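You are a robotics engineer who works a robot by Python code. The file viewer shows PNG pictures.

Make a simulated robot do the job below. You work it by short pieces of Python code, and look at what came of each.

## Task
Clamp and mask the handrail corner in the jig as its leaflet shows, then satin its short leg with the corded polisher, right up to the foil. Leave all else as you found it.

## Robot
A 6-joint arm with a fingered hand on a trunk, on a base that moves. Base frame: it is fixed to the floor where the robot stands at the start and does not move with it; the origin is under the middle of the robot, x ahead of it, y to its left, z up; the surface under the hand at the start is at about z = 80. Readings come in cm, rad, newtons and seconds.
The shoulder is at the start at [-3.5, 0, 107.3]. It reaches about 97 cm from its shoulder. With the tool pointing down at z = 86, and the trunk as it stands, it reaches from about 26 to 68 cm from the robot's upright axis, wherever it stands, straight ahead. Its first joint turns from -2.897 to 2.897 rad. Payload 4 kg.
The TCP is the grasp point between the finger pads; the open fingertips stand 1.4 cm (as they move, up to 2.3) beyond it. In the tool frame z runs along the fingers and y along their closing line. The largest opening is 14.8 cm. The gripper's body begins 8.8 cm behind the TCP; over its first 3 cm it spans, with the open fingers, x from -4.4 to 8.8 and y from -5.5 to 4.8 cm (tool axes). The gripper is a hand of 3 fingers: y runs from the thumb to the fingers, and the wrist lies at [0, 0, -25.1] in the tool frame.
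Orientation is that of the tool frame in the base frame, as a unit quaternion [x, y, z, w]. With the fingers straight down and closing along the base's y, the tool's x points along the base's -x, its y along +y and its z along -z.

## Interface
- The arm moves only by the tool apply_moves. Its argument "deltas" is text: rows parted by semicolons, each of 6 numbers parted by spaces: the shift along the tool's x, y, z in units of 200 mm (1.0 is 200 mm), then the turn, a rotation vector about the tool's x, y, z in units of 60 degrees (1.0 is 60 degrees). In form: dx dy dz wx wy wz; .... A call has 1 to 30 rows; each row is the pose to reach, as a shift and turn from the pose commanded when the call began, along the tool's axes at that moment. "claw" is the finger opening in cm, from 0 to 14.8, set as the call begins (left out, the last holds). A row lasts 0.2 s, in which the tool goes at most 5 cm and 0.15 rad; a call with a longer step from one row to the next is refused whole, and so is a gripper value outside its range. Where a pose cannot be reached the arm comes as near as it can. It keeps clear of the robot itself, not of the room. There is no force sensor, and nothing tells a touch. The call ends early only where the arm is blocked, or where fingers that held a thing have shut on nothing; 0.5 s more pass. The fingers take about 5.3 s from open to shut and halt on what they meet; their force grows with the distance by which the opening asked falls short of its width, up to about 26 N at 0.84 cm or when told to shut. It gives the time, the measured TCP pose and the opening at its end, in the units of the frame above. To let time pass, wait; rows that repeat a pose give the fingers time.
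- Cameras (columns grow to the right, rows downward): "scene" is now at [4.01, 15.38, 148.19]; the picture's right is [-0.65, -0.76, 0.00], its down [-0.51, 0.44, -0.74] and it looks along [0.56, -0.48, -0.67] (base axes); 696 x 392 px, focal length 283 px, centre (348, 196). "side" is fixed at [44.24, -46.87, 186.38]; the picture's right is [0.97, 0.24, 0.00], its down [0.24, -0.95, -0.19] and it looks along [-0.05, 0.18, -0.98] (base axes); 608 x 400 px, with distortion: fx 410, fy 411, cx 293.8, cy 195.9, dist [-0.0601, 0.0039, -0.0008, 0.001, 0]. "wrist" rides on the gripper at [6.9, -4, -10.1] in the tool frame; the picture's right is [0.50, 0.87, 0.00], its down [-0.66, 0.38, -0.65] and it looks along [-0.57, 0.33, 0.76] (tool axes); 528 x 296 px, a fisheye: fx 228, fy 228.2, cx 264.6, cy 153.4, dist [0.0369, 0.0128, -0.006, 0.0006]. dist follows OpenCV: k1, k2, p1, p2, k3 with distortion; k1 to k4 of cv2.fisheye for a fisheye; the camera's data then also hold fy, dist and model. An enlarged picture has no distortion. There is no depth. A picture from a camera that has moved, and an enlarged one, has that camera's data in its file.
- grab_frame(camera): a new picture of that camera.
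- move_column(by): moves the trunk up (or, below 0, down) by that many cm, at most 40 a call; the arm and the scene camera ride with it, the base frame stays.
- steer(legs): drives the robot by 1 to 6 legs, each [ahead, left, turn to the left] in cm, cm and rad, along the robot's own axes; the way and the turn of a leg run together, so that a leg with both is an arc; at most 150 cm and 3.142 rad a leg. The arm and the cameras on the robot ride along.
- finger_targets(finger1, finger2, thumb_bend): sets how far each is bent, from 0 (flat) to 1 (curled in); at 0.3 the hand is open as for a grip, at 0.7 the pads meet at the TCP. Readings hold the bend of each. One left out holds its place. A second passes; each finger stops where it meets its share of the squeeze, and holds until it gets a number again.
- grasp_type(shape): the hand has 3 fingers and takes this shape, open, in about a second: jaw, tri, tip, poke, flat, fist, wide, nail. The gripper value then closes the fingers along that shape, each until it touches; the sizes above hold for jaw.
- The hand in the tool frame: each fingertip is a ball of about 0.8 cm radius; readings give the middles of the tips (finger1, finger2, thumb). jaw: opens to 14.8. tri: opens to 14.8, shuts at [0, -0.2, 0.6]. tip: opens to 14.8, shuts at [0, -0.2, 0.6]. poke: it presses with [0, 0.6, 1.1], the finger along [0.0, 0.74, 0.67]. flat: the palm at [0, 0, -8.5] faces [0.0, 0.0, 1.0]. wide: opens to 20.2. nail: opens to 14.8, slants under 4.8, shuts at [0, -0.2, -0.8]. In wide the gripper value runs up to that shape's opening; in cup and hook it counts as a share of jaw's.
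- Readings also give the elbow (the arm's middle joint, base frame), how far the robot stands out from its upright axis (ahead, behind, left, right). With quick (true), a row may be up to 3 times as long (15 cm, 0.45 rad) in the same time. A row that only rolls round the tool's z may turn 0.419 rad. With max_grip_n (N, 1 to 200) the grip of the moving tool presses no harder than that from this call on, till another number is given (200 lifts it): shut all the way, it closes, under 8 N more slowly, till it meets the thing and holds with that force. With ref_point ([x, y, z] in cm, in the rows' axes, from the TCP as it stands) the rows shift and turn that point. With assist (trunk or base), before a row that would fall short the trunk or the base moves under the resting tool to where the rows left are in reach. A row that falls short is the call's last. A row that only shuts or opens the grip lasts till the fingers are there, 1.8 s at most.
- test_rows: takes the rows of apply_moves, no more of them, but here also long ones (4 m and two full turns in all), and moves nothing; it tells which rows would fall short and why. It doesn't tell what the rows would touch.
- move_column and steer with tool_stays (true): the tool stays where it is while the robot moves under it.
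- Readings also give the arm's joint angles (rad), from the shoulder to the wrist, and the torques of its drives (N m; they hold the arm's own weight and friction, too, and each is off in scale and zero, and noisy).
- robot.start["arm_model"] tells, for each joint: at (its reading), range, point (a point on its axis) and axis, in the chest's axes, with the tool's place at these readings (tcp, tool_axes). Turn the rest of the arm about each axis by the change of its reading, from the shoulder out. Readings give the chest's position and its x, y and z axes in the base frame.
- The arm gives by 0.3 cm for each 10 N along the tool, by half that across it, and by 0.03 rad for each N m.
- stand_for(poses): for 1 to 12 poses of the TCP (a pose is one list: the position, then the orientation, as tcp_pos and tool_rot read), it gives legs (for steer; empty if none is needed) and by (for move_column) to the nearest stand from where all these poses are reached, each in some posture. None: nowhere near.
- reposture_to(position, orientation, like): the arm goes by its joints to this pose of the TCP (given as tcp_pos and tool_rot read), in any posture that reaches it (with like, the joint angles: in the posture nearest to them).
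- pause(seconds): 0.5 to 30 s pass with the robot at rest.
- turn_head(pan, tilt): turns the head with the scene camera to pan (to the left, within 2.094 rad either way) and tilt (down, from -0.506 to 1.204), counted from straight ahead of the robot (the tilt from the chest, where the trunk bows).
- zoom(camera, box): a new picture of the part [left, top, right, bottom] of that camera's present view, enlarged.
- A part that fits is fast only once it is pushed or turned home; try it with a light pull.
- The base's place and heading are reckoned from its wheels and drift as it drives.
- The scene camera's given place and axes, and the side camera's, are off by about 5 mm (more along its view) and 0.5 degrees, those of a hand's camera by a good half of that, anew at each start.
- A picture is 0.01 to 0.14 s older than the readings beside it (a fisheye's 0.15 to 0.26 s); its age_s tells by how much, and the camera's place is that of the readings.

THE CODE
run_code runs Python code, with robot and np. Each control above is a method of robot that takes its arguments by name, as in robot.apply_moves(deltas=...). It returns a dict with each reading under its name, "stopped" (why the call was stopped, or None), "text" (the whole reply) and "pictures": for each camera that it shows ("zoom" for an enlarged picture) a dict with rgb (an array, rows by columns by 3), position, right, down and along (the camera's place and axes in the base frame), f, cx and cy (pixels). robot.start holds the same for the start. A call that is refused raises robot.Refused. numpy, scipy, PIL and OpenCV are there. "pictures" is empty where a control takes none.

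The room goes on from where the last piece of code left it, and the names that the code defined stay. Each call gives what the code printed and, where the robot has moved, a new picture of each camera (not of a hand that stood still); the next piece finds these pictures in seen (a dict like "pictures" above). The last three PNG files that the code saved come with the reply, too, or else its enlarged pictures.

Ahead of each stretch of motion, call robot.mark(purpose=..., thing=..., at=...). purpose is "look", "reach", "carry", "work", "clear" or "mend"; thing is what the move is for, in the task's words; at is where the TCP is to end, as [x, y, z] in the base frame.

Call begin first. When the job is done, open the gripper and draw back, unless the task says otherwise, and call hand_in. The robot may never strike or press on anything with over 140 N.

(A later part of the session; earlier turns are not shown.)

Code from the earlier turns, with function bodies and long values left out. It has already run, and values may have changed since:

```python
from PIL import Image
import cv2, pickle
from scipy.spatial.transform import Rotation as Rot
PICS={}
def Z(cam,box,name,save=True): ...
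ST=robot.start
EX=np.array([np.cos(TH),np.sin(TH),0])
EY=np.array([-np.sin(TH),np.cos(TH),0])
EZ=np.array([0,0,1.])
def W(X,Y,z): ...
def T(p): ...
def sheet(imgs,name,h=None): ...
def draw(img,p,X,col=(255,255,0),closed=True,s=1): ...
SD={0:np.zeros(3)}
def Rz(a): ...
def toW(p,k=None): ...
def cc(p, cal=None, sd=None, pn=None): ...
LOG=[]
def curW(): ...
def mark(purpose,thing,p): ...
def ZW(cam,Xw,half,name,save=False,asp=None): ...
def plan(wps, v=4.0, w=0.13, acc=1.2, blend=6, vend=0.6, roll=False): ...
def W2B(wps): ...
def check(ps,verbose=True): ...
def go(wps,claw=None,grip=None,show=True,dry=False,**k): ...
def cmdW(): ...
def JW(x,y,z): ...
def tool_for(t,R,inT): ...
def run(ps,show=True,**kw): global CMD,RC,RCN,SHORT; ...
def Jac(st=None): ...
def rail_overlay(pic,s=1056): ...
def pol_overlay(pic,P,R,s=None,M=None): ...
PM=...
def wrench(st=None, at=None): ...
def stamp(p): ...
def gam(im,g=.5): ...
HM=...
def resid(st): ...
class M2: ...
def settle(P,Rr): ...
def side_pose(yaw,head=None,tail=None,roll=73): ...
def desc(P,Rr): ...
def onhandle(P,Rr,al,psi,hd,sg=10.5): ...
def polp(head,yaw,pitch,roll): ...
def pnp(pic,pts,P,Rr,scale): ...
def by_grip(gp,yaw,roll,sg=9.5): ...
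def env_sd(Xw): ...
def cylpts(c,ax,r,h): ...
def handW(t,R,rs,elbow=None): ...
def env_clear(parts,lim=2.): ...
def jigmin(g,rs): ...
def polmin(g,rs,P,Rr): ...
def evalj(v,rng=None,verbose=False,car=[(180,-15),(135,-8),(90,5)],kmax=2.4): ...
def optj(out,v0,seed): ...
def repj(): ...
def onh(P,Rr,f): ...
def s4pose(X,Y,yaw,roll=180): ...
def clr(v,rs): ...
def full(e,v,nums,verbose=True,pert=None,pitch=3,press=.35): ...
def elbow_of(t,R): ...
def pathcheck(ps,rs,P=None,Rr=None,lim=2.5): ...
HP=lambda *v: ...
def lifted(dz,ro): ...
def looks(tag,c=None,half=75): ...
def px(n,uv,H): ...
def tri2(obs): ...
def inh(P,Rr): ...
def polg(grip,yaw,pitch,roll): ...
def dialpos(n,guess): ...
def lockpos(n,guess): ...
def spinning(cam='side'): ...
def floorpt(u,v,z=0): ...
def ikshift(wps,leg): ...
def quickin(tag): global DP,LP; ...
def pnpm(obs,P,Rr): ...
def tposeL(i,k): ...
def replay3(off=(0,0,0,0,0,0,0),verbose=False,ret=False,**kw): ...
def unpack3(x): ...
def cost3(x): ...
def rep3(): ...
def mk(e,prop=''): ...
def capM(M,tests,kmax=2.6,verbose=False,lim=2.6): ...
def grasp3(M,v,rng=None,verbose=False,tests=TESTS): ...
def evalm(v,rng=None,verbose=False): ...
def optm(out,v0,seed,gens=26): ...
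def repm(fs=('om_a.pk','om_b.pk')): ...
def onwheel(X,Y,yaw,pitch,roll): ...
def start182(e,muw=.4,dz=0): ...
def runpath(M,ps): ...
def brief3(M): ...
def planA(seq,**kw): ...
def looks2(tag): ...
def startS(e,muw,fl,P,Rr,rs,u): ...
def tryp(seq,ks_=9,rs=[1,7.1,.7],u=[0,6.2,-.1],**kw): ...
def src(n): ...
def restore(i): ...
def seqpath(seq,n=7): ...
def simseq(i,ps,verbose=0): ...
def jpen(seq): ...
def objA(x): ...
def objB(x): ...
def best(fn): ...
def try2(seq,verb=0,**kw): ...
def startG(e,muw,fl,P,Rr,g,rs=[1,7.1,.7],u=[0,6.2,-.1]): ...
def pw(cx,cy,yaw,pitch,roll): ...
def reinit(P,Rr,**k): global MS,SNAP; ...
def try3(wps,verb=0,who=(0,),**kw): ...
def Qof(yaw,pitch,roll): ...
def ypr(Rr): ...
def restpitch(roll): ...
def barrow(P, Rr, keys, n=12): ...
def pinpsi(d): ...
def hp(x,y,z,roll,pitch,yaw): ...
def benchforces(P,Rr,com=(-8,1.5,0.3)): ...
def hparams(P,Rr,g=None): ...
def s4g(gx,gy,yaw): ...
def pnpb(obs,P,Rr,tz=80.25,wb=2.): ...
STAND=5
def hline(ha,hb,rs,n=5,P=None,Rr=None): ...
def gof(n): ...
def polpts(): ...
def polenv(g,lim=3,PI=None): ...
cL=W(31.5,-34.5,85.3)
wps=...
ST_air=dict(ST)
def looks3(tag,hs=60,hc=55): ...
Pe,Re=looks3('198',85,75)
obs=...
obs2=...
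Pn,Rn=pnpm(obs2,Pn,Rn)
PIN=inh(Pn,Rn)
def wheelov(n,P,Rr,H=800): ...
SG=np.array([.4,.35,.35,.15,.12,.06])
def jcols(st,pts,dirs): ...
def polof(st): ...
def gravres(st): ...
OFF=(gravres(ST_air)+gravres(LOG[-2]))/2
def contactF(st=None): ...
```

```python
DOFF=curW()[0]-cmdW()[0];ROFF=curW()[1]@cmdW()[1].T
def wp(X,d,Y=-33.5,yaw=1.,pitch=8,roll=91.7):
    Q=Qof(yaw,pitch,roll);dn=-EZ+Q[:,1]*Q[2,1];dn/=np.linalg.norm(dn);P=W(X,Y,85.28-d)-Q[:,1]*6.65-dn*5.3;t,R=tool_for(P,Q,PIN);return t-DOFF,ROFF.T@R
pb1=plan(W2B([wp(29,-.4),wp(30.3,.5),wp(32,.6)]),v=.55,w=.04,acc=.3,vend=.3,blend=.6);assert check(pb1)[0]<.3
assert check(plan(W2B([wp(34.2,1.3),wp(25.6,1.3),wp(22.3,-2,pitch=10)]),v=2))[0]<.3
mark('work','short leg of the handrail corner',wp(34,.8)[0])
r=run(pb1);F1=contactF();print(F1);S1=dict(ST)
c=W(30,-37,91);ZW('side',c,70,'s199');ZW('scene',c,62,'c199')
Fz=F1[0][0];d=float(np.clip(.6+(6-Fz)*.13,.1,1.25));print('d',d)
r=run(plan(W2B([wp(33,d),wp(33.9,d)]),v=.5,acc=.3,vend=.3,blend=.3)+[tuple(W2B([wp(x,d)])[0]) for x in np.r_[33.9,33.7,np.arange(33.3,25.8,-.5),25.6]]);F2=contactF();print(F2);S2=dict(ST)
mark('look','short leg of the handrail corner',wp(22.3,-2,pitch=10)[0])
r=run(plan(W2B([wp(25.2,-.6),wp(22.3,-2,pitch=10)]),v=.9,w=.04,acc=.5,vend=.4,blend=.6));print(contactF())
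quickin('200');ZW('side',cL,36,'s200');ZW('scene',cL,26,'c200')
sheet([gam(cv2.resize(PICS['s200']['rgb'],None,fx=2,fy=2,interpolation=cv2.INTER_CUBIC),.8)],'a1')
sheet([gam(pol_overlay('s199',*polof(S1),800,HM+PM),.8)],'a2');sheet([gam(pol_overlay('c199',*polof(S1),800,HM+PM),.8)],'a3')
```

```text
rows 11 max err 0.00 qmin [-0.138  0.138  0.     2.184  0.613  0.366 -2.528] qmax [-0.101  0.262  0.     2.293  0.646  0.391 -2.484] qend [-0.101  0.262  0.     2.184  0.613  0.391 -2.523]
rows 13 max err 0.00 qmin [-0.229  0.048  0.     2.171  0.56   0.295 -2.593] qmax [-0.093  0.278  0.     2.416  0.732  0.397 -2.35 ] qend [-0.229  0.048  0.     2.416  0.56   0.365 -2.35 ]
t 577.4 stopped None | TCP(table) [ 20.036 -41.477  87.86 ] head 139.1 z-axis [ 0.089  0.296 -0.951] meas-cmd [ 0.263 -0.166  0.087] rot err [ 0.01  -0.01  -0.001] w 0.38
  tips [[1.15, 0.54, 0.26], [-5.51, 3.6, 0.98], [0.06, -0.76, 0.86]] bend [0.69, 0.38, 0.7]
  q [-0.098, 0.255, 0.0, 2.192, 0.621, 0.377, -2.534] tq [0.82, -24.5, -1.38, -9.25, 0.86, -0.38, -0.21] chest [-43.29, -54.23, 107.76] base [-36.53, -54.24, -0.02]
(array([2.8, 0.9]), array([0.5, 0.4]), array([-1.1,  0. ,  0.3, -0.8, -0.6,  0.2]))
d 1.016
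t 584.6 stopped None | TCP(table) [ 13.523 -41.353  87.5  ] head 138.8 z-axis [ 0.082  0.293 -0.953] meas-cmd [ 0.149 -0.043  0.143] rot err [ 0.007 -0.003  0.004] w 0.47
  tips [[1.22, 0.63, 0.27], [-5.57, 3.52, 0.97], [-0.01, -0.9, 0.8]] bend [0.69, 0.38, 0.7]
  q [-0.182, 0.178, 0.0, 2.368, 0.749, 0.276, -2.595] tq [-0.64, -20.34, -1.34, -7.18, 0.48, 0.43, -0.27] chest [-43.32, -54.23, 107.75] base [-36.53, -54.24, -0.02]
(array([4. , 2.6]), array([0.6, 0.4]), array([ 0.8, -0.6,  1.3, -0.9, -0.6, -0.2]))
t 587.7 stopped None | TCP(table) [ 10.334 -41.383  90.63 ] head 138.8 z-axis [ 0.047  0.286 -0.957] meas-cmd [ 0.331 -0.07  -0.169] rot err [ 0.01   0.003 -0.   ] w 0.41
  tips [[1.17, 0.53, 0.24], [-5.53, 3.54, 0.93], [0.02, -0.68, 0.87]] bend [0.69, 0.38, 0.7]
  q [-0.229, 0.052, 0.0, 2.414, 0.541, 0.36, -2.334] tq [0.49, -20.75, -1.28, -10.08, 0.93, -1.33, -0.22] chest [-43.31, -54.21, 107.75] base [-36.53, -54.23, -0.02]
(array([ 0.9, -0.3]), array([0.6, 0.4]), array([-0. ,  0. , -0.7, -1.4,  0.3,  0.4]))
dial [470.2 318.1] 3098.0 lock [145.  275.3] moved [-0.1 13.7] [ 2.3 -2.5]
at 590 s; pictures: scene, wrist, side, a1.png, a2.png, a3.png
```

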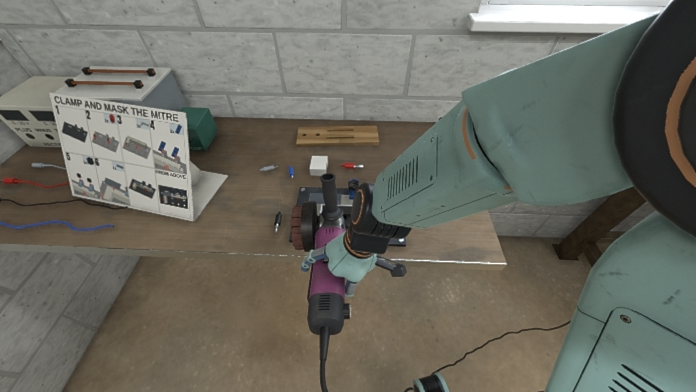

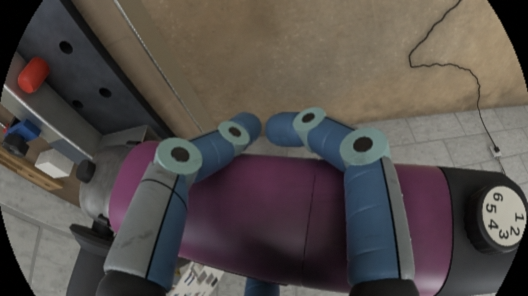

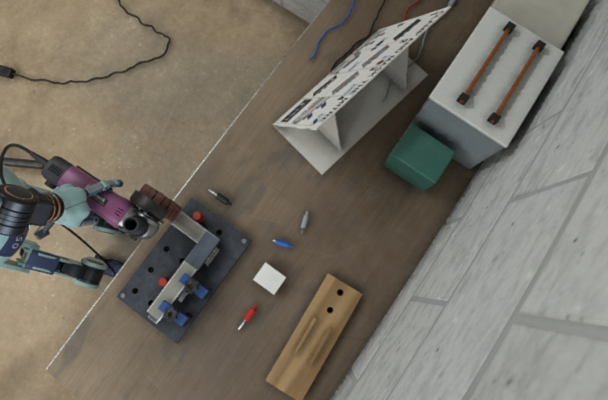

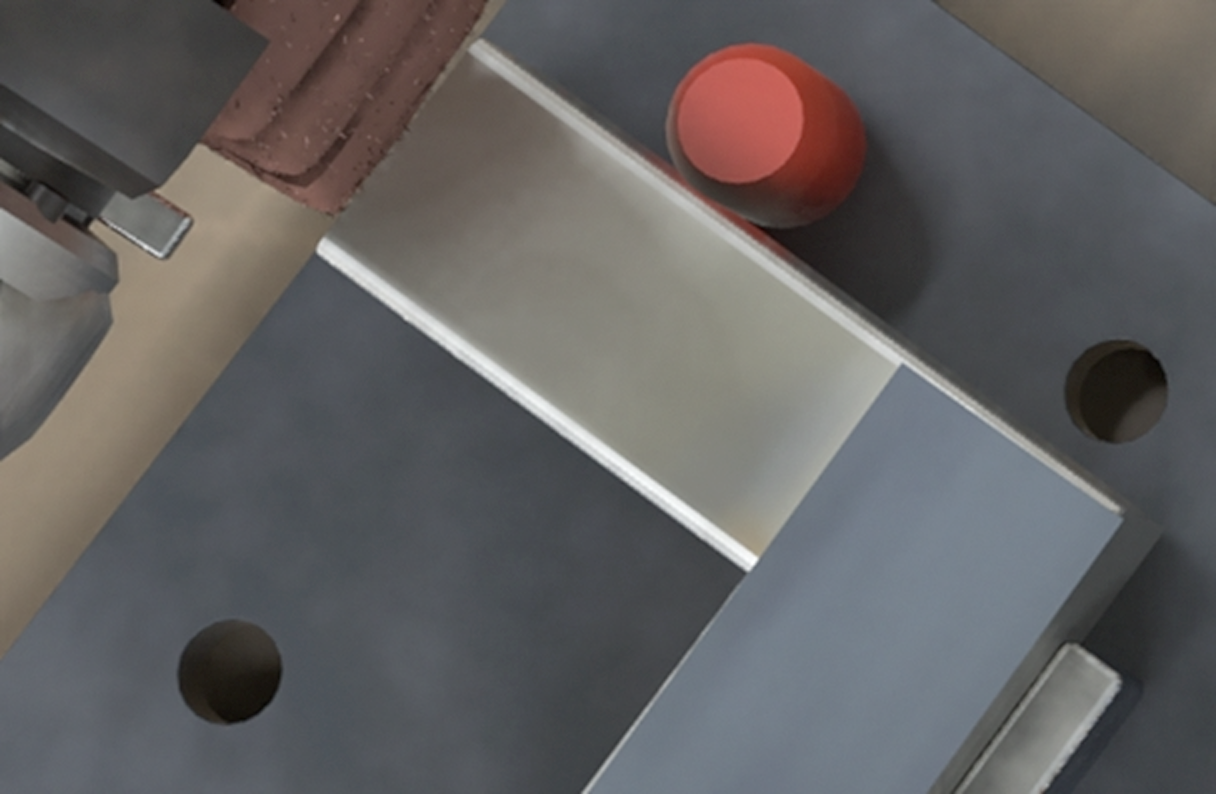

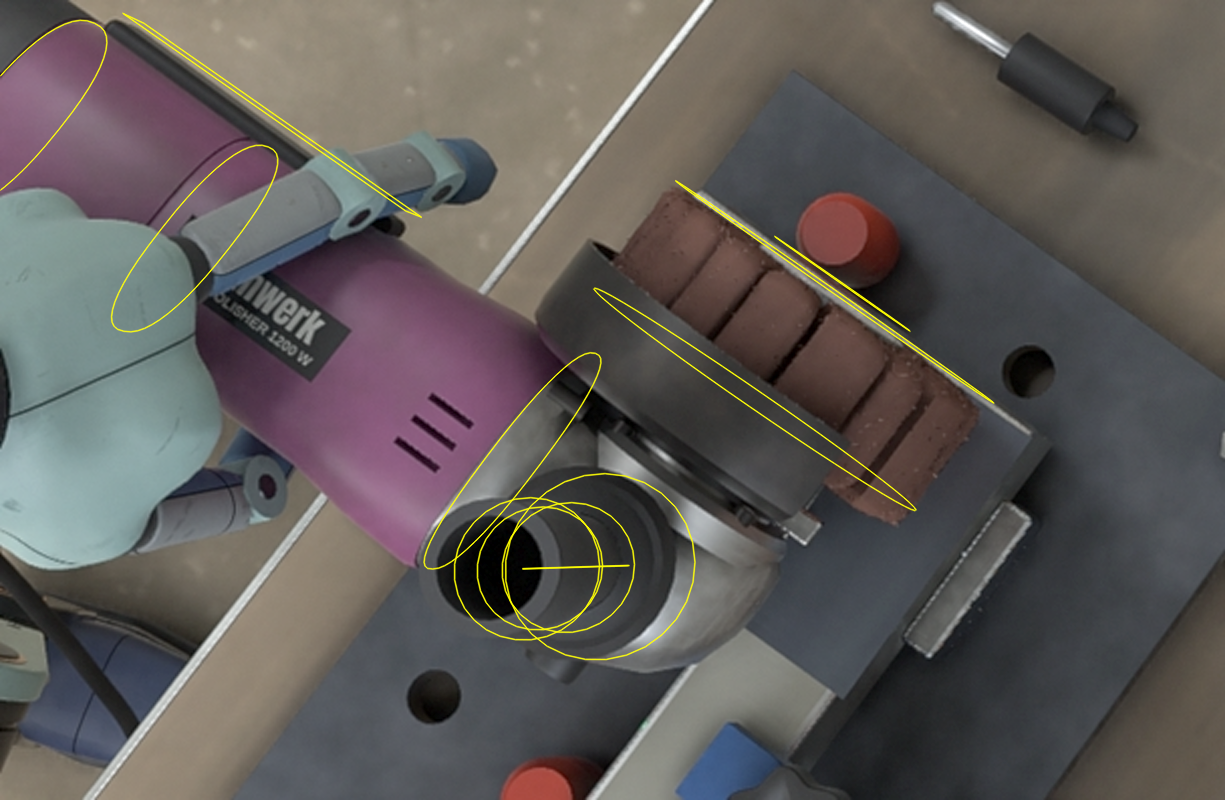

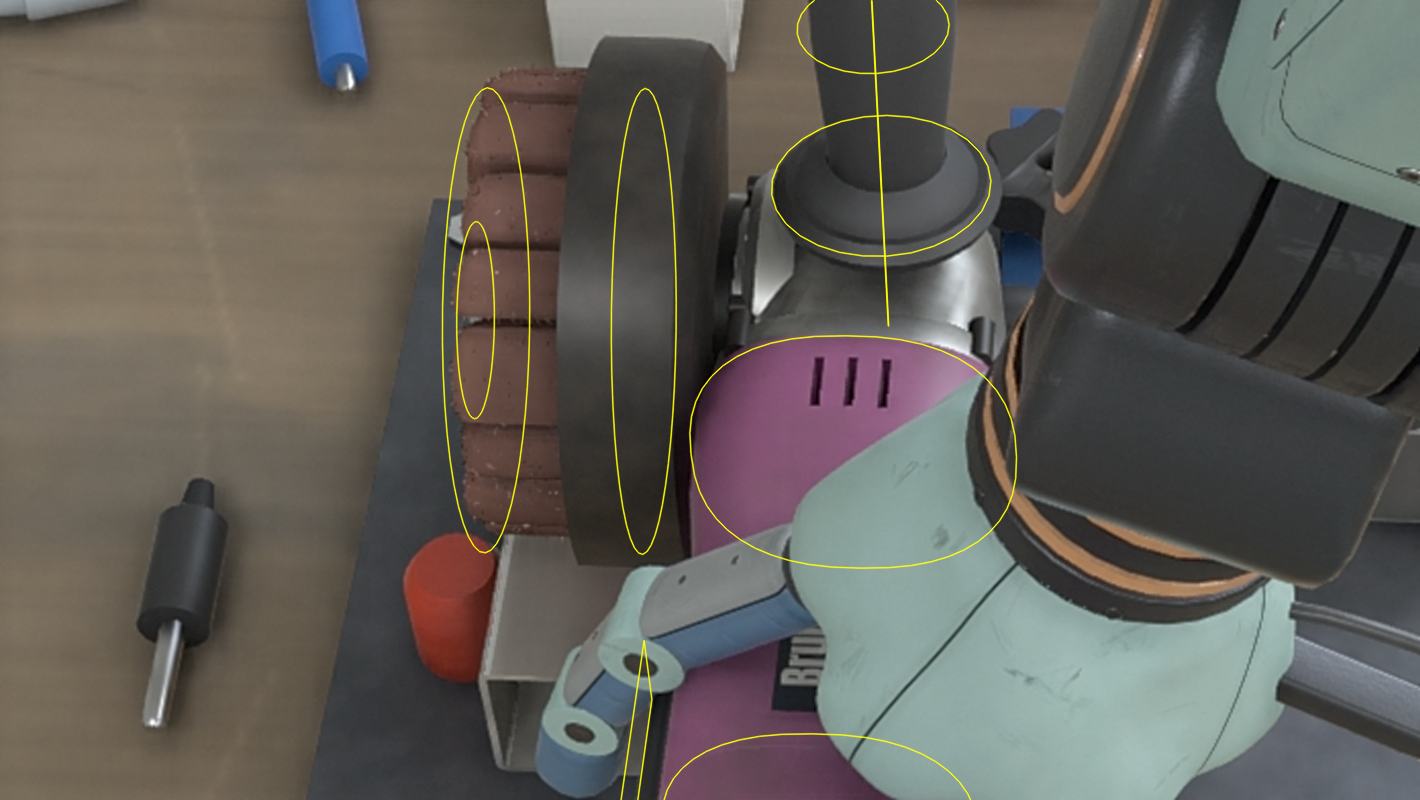

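```python
quickin('201');Pe,Re=polof(ST)
ZW('side',Pe+Re@[-8,2,0],85,'s201');ZW('scene',Pe+Re@[-8,0,5],150,'c201')
sheet([gam(pol_overlay('s201',Pe,Re,800,HM+PM),.8)],'a2');sheet([gam(pol_overlay('c201',Pe,Re,900,HM+PM),.8)],'a3')
sheet([gam(cv2.resize(PICS[n]['rgb'][180:400],None,fx=1.8,fy=1.8),.8) for n in ['w198','w201']],'a1')
```

```text
dial [470.4 318.3] 3094.5 lock [145.  275.3] moved [0.2 0.2] [0. 0.]
at 593 s; pictures: a2.png, a3.png, a1.png
```

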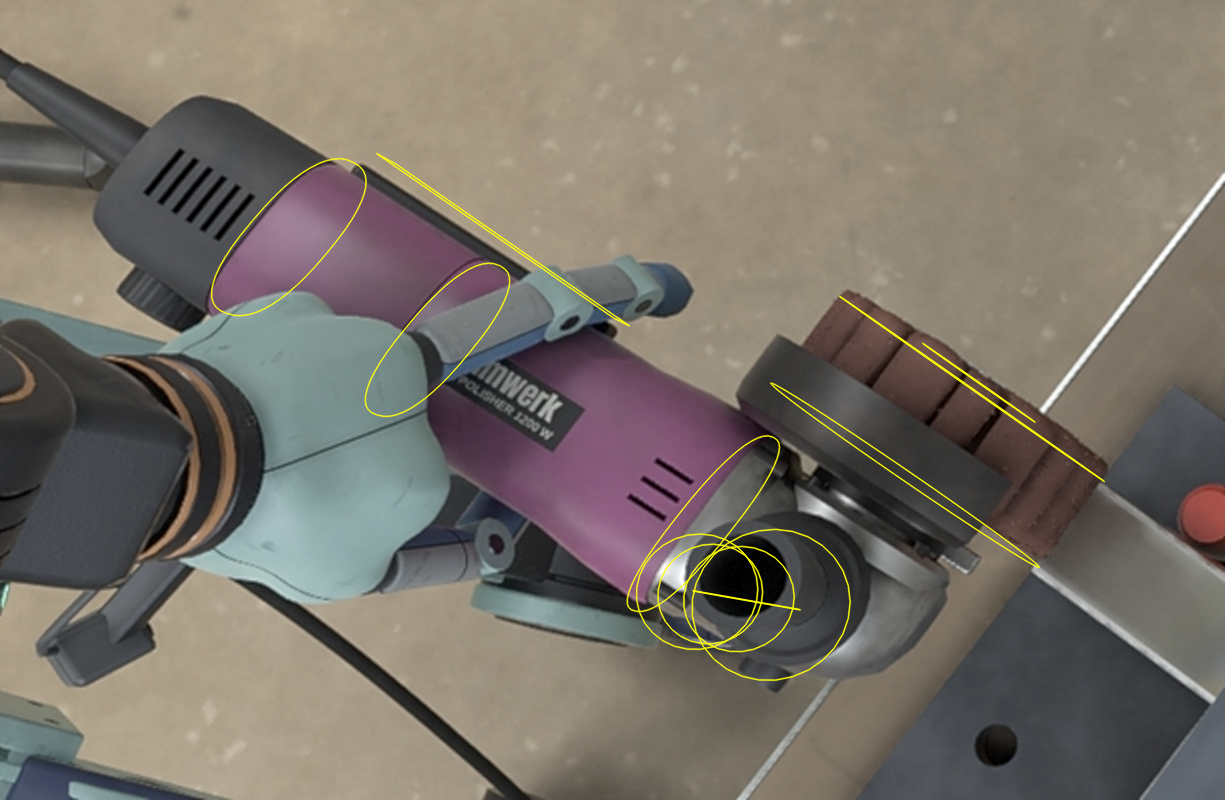

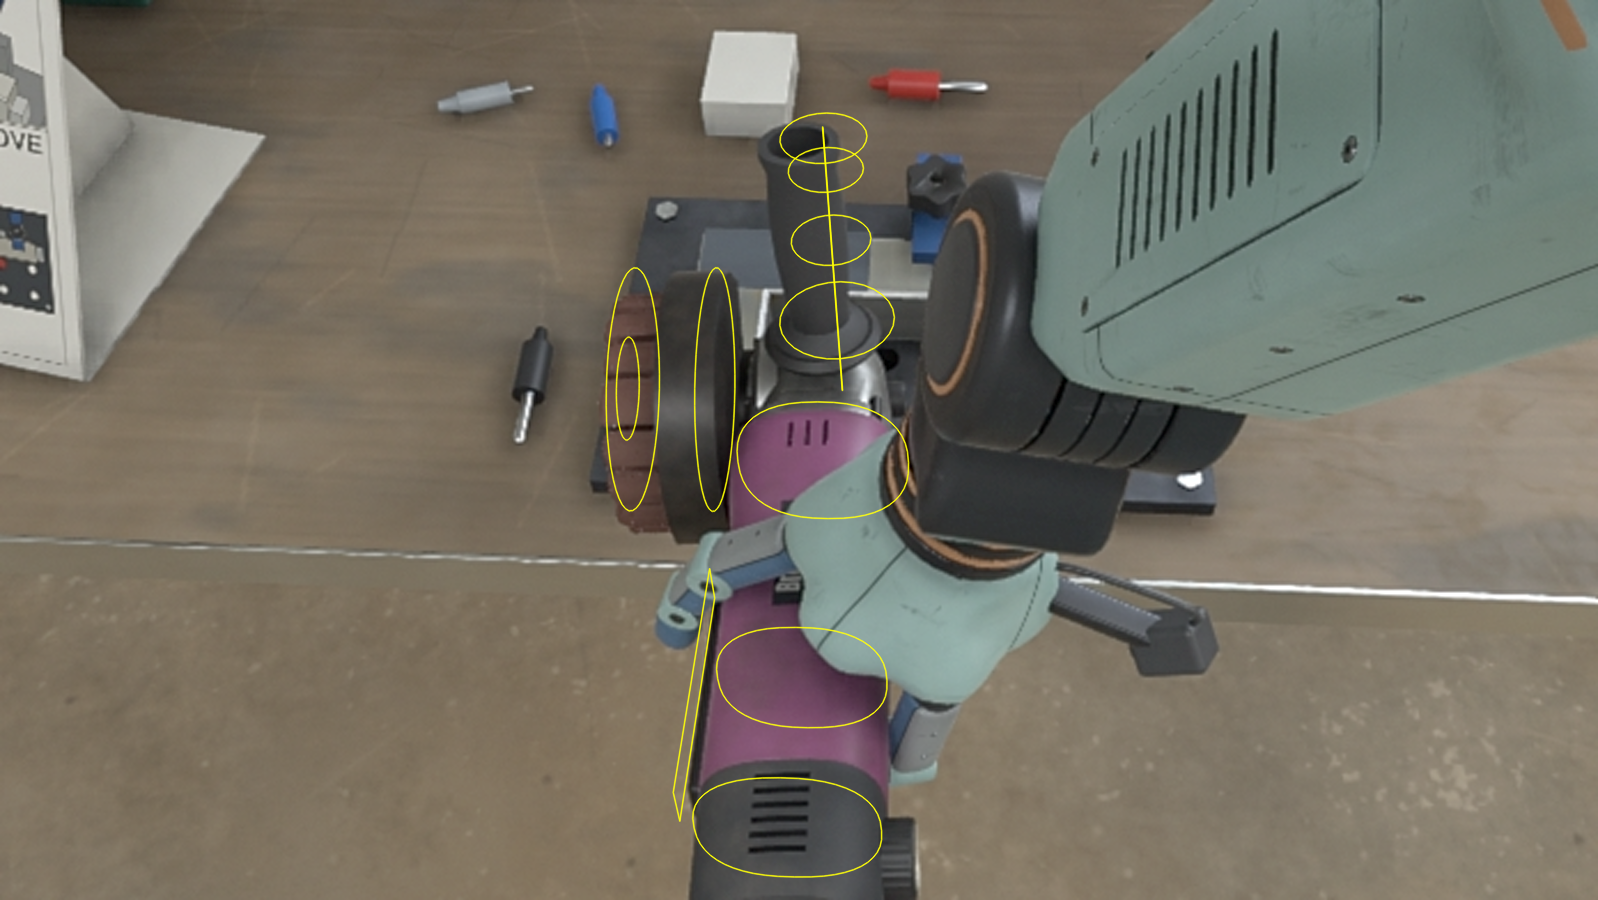

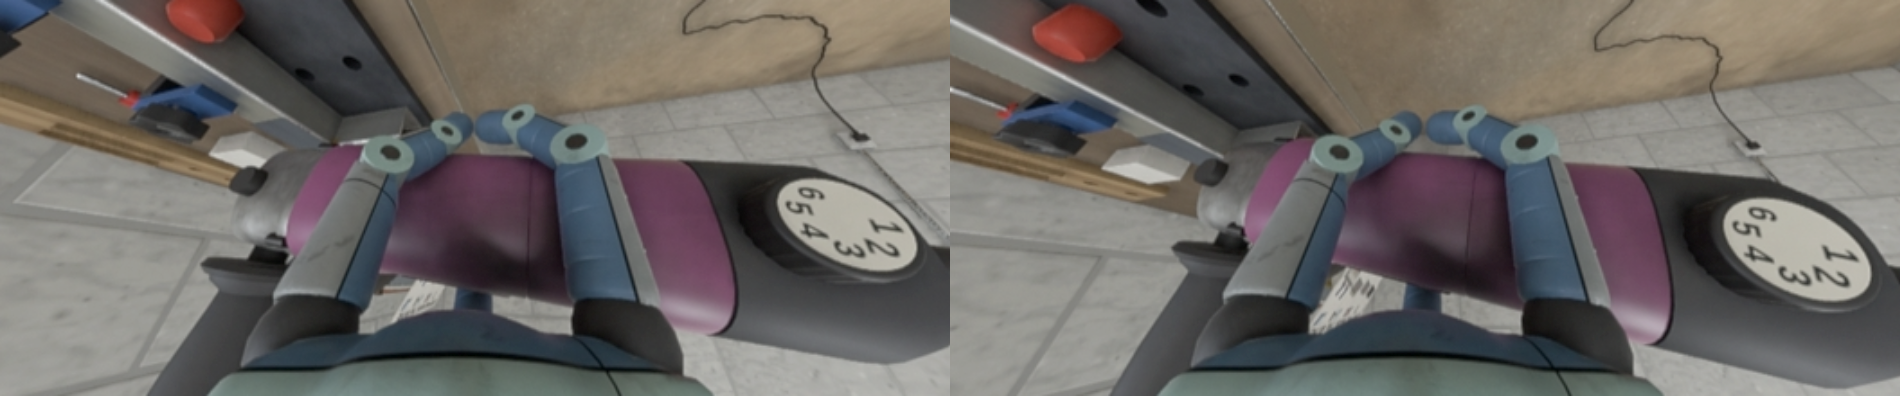

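```python
obs=[('s201','htop',(744,576),800),('s201','LfB',(585,409),800),('s201','LfS',(553,451),800),('s201','v2f',(679,501),800),('s201','v2r',(642,476),800),('s201','v1f',(694,483),800),('s201','v3r',(628,495),800),('s201','r6a',(182,149),800),('s201','r6b',(145,193),800),('s201','r1a',(254,195),800),('s201','r1b',(218,238),800),('c201','v2f',(808,421),900),('c201','v2r',(807,444),900),('c201','htop',(799,146),900),('c201','r6a',(749,850),900),('c201','r6b',(805,848),900),('c201','r1a',(755,776),900),('c201','r1b',(810,774),900)]
Pn,Rn=pnpm(obs,Pe,Re);print(desc(Pe,Re),ypr(Re));print(desc(Pn,Rn),hparams(Pn,Rn),ypr(Rn));inh(Pn,Rn)
P1,R1=polof(S1)
obs1=[('s199','htop',(490,567),800),('s199','LfB',(349,329),800),('s199','LfS',(311,380),800),('s199','v2f',(456,448),800),('s199','v2r',(413,417),800),('s199','v1f',(473,427),800),('s199','v3r',(396,439),800),('c199','v2f',(853,358),800),('c199','v2r',(850,405),800),('c199','v1f',(820,358),800),('c199','v3r',(883,407),800)]
Pq,Rq=pnpm(obs1,P1,R1);print(desc(P1,R1),ypr(R1));print(desc(Pq,Rq),ypr(Rq),hparams(Pq,Rq,gof('s199')),'wheel bottom',T(Pq+Rq[:,1]*6.65-EZ*5.3))
```

```text
res [0.24 0.03 0.02 0.04 0.02 0.07 0.01 0.03 0.05 0.02 0.03 0.02 0.07 0.28 0.06 0.07 0.08 0.08]
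head [ 22.6 -39.9  92.7] grip [ 11.3 -40.1  94.6] tail [ -1.  -40.3  96.8] yaw 0.9 roll 91.9 [ 0.912  9.91  91.9  ]
head [ 22.4 -39.5  91.8] grip [ 11.3 -40.   94.6] tail [ -0.9 -40.6  97.5] yaw 2.5 roll 94.0 [111.2 -16.5 130.3 -12.6  -2.4   3.6] [ 2.536 13.677 93.966]
alpha 111.2 psi -16.5 at -12.6 dep 3.6 tips [[-12.6, -1.3, -4.8], [-10.4, 5.3, -2.4], [-10.8, -1.2, -4.9]]
res [0.02 0.07 0.04 0.05 0.02 0.07 0.01 0.04 0.04 0.03 0.02]
head [ 32.2 -40.   90.5] grip [ 20.8 -40.2  91.9] tail [  8.4 -40.4  93.5] yaw 0.9 roll 91.3 [ 0.924  7.378 91.323]
head [ 32.3 -40.3  90.9] grip [ 20.8 -40.3  91.9] tail [  8.4 -40.3  92.9] yaw 0.0 roll 90.6 [ 0.026  4.878 90.55 ] [108.   -9.8 129.8 -12.5  -2.4   3.6] wheel bottom [ 32.262 -33.618  85.544]
at 593 s; pictures: none, as the robot has not moved
```

```python
PINa=PIN;PINb=inh(Pn,Rn)
def rectleg(n,x0=25.,x1=39.,y0=-37.5,y1=-31.,k=60,z=85.28):
    p=cc(n);xs=np.arange(x0,x1,1/k);ys=np.arange(y1,y0,-1/k);X,Y=np.meshgrid(xs,ys);Pw=X[...,None]*EX+Y[...,None]*EY+z*EZ+W(0,0,0);D=Pw-p['position']
    u=p['cx']+p['f']*(D@p['right'])/(D@p['along']);v=p['cy']+p['f']*(D@p['down'])/(D@p['along']);return cv2.remap(p['rgb'].astype(np.float32),u.astype(np.float32),v.astype(np.float32),cv2.INTER_CUBIC)
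def avgleg(tag,n=4):
    A=[]
    for i in range(n): ZW('side',cL,36,'s%s_%d'%(tag,i));A.append(rectleg('s%s_%d'%(tag,i)))
    return np.mean(A,0)
def hp_(A,g=12): 
    L=A.mean(2);return np.clip(128+g*128*(cv2.GaussianBlur(L,(0,0),1.5)/cv2.GaussianBlur(L,(0,0),14)-1),0,255)[...,None].repeat(3,2)
A0=rectleg('s197');A1=avgleg('202')
Image.fromarray(np.vstack([np.hstack([A0,hp_(A0)]),np.hstack([A1*1.3,hp_(A1)])]).clip(0,255).astype(np.uint8)).save('a1.png')
```

```text
alpha 111.2 psi -16.5 at -12.6 dep 3.6 tips [[-12.6, -1.3, -4.8], [-10.4, 5.3, -2.4], [-10.8, -1.2, -4.9]]
code375:10: RuntimeWarning: invalid value encountered in divide
  L=A.mean(2);return np.clip(128+g*128*(cv2.GaussianBlur(L,(0,0),1.5)/cv2.GaussianBlur(L,(0,0),14)-1),0,255)[...,None].repeat(3,2)
code375:12: RuntimeWarning: invalid value encountered in cast
  Image.fromarray(np.vstack([np.hstack([A0,hp_(A0)]),np.hstack([A1*1.3,hp_(A1)])]).clip(0,255).astype(np.uint8)).save('a1.png')
at 597 s; pictures: a1.png
```

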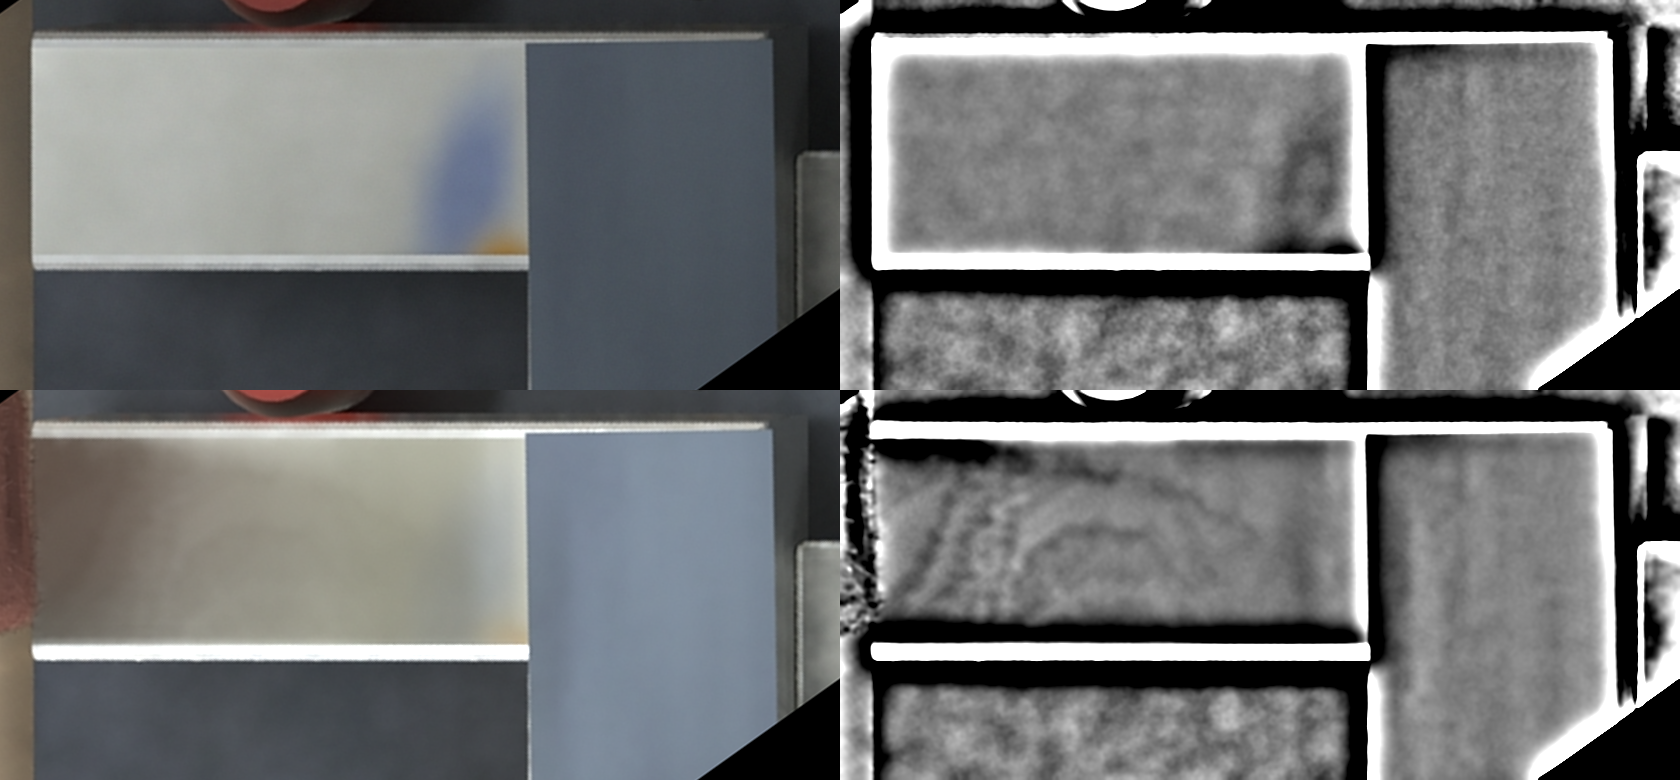

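```python
def patch(A,x,y,x0=25.,y1=-31.,k=60,h=8): i=int((y1-y)*k);j=int((x-x0)*k);return A[i-h:i+h,j-h:j+h].reshape(-1,3).mean(0)
def prof(A,ref=None,ys=(-32.1,-33.6,-35)):
    ref=patch(A,36.5,-34) if ref is None else ref
    print('ref',ref.round(0))
    for y in ys:
        print(y,' '.join('%.0f:%.2f/%+.0f'%(x*10,(patch(A,x,y)/ref).mean(),100*np.log((patch(A,x,y)/ref)[:2].mean()/(patch(A,x,y)/ref)[2])) for x in np.r_[26,27,28,29,30,31,31.5,32,32.4,32.8,33.2,33.55]))
prof(A0);prof(A1)
ZW('side',W(33,-38,85.3),45,'s202L');AL=rectleg('s202L',y0=-44);Image.fromarray((AL*1.25).clip(0,255).astype(np.uint8)).save('a1.png')
ref=patch(AL,36.5,-34)
for x,y in [(35,-42.3),(36,-42.3),(37,-42.3),(32,-33.6),(30,-33.6)]: c_=patch(AL,x,y)/ref;print(x,y,c_.mean().round(2),100*np.log(c_[:2].mean()/c_[2]).round(2),patch(AL,x,y).round(0))
```

```text
ref [77. 85. 94.]
-32.1 260:2.22/+17 270:2.13/+17 280:2.11/+17 290:2.06/+17 300:2.03/+17 310:1.95/+18 315:1.93/+18 320:1.92/+18 324:1.90/+17 328:1.87/+15 332:1.82/+12 336:1.84/+14
-33.6 260:2.14/+17 270:2.11/+17 280:2.09/+17 290:2.02/+18 300:1.94/+18 310:1.97/+17 315:1.90/+18 320:1.78/+13 324:1.58/+1 328:1.42/-11 332:1.46/-10 336:1.65/+5
-35 260:2.08/+18 270:2.09/+17 280:2.06/+17 290:1.96/+18 300:1.92/+18 310:1.87/+18 315:1.81/+17 320:1.63/+7 324:1.46/-4 328:1.43/+3 332:1.47/+35 336:1.54/+44
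ref [ 99. 110. 122.]
-32.1 260:0.61/+35 270:0.70/+32 280:0.95/+26 290:1.13/+24 300:1.23/+24 310:1.19/+25 315:1.19/+25 320:1.20/+25 324:1.20/+25 328:1.23/+24 332:1.35/+21 336:1.40/+20
-33.6 260:0.64/+33 270:0.73/+30 280:0.93/+25 290:0.97/+26 300:1.02/+26 310:1.04/+27 315:1.04/+27 320:1.03/+26 324:1.01/+23 328:1.05/+19 332:1.17/+15 336:1.26/+17
-35 260:0.70/+26 270:0.83/+25 280:0.98/+23 290:1.04/+24 300:1.07/+25 310:1.06/+26 315:1.03/+26 320:1.03/+23 324:1.01/+22 328:1.03/+22 332:1.14/+28 336:1.19/+33
35 -42.3 1.4 22.0 [150. 152. 141.]
36 -42.3 1.25 23.0 [134. 136. 125.]
37 -42.3 1.08 23.0 [116. 116. 108.]
32 -33.6 1.02 25.0 [111. 111. 101.]
30 -33.6 1.02 25.0 [111. 110. 100.]
at 599 s; pictures: a1.png
```

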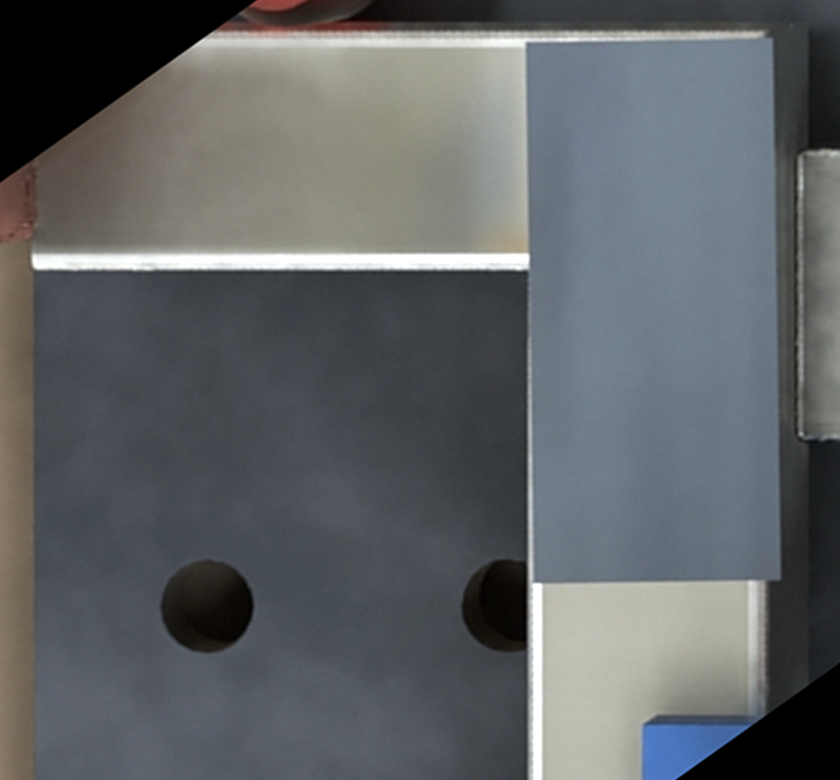

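```python
PIN=PINa
def strokes(keys):
    # keys: (X, d, Y, rows to get there)
    out=[]
    for a,b in zip(keys[:-1],keys[1:]):
        for f in np.arange(1,b[3]+1)/b[3]:
            k=np.array(a[:3])*(1-f)+np.array(b[:3])*f;out.append(tuple(W2B([wp(k[0],k[1],k[2],roll=91.)])[0]))
    return out
d=1.0
land=plan(W2B([wp(25.6,-1.75,-33.4,roll=91.),wp(26.6,-.6,-33.35,roll=91.)]),v=.7,w=.04,acc=.6,vend=.5,blend=.6)
A=land+strokes([(26.6,-.6,-33.35,0),(28.2,d,-33.3,4),(32.6,d,-33.3,8),(34.3,d,-33.3,6),(34.3,d,-33.5,1),(33.3,d,-33.6,30-19-len(land))])
B=strokes([(33.3,d,-33.6,0),(32.6,d,-33.65,2),(26,d,-33.65,12),(25.9,d,-33.5,1),(26.2,d,-33.4,1),(32.6,d,-33.35,12),(33.3,d,-33.35,2)])
C=strokes([(33.3,d,-33.35,0),(34.3,d,-33.4,4),(34.3,d,-33.55,1),(32.6,d,-33.6,6),(26,d,-33.55,12),(25.85,.6,-33.5,1),(25.8,-1.7,-33.5,6)])
print(len(A),len(B),len(C));assert check(A+B+C)[0]<.3
mark('work','short leg of the handrail corner',wp(34.3,d)[0])
for seg in (A,B,C):
    r=run(seg,False);F=contactF()[0];print(round(ST['time_s'],1),F,ST['fingertips'])
    if SHORT or F[0]>14: print('stop');break
mark('look','short leg of the handrail corner',wp(22.3,-2,pitch=10)[0])
if seg is C: r=run(plan(W2B([wp(22.3,-2,pitch=10)]),v=.7,w=.03,acc=.3,vend=.25))
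else: r=go([(cmdW()[0]+EZ*3,cmdW()[1])],v=.6)
quickin('203');A2=avgleg('203')
Image.fromarray(np.vstack([np.hstack([A1*1.3,A2*1.3]),np.hstack([128+600*np.log((cv2.GaussianBlur(A2,(0,0),2)+1).clip(1)/(cv2.GaussianBlur(A1,(0,0),2)+1).clip(1)),hp_(A2+1)])]).clip(0,255).astype(np.uint8)).save('a1.png')
```

```text
30 30 30
rows 90 max err 0.00 qmin [-0.222  0.056  0.     2.118  0.57   0.286 -2.671] qmax [-0.068  0.31   0.     2.408  0.81   0.418 -2.368] qend [-0.175  0.113  0.     2.356  0.637  0.347 -2.481]
606.0 [ 6.3 -0.3] [[1.32, 0.63, 0.31], [-5.53, 3.54, 0.93], [0.02, -0.68, 0.87]]
612.9 [4.2 0.1] [[1.23, 0.58, 0.18], [-5.6, 3.66, 1.03], [0.02, -0.68, 0.87]]
619.8 [2.6 1.3] [[1.02, 0.32, 0.08], [-5.6, 3.66, 1.03], [0.02, -0.68, 0.87]]
t 622.0 stopped None | TCP(table) [ 10.311 -41.574  90.72 ] head 139.2 z-axis [ 0.037  0.278 -0.96 ] meas-cmd [ 0.309 -0.261 -0.079] rot err [ 0.009  0.016 -0.007] w 0.23
  tips [[0.75, 0.54, 0.1], [-5.7, 3.81, 0.97], [0.02, -0.68, 0.87]] bend [0.71, 0.37, 0.7]
  q [-0.23, 0.056, 0.0, 2.405, 0.51, 0.374, -2.307] tq [1.37, -20.69, -1.69, -10.32, 1.02, -1.32, -0.04] chest [-43.32, -54.21, 107.75] base [-36.53, -54.24, -0.02]
dial [474.3 306.8] 6447.5 lock [133.6 273.8] moved [  4.  -11.5] [-11.4  -1.4]
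at 625 s; pictures: scene, wrist, side, a1.png
```

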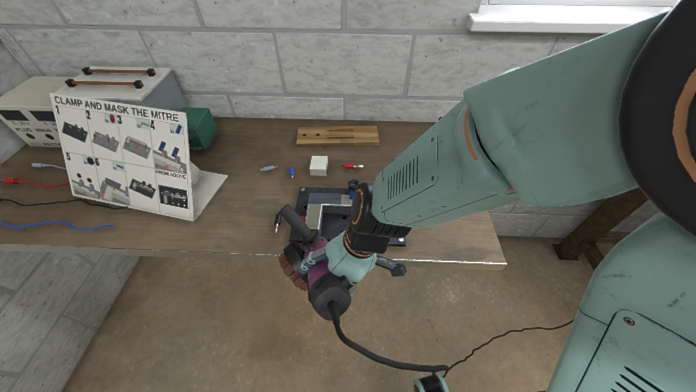

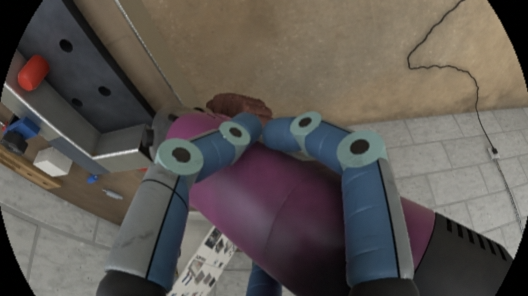

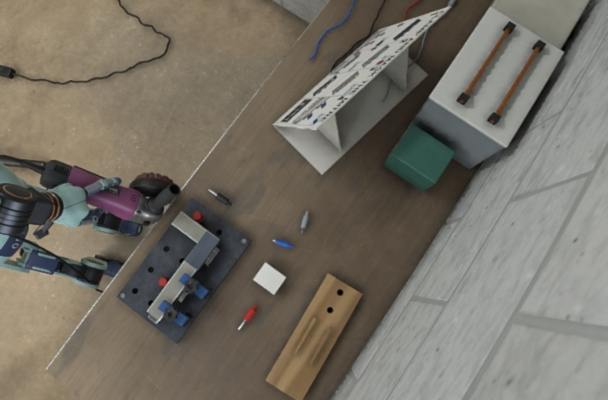

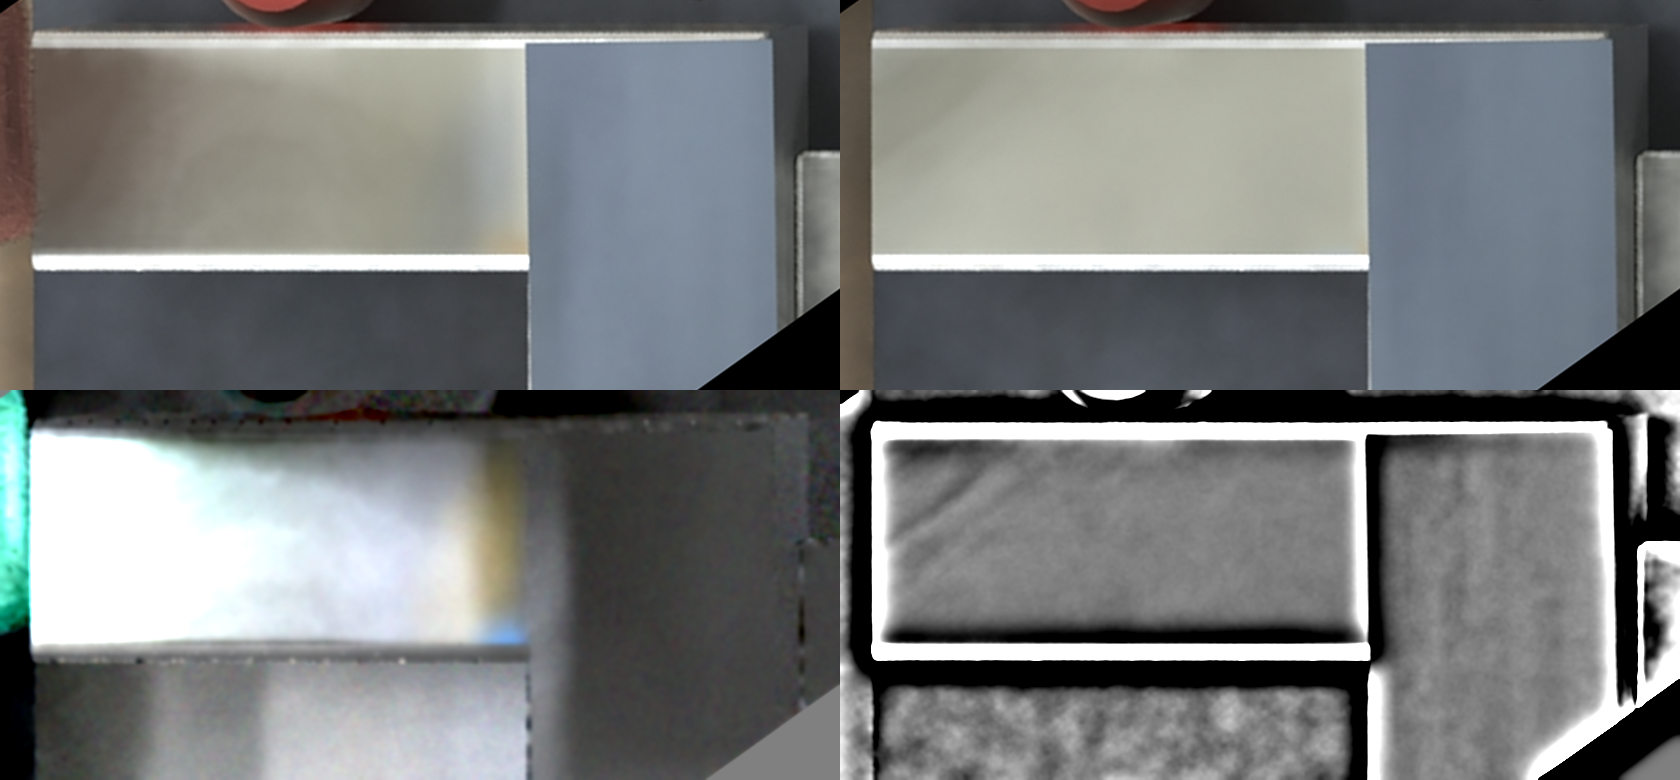

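```python
c=W(14,-38,91)
ZW('side',c,90,'s204');ZW('scene',c,130,'c204');stamp(Z('wrist',[60,0,500,296],'w204',False))
sheet([gam(cv2.resize(PICS['s204']['rgb'],None,fx=800/PICS['s204']['rgb'].shape[0],fy=800/PICS['s204']['rgb'].shape[0],interpolation=cv2.INTER_CUBIC),.7)],'a2');sheet([gam(cv2.resize(PICS['c204']['rgb'],None,fx=900/PICS['c204']['rgb'].shape[0],fy=900/PICS['c204']['rgb'].shape[0],interpolation=cv2.INTER_CUBIC),.7)],'a3')
sheet([gam(cv2.resize(PICS[n]['rgb'],(900,900)),.7) for n in ['w203','w204']],'a1')
```

```text
at 625 s; pictures: a2.png, a3.png, a1.png
```

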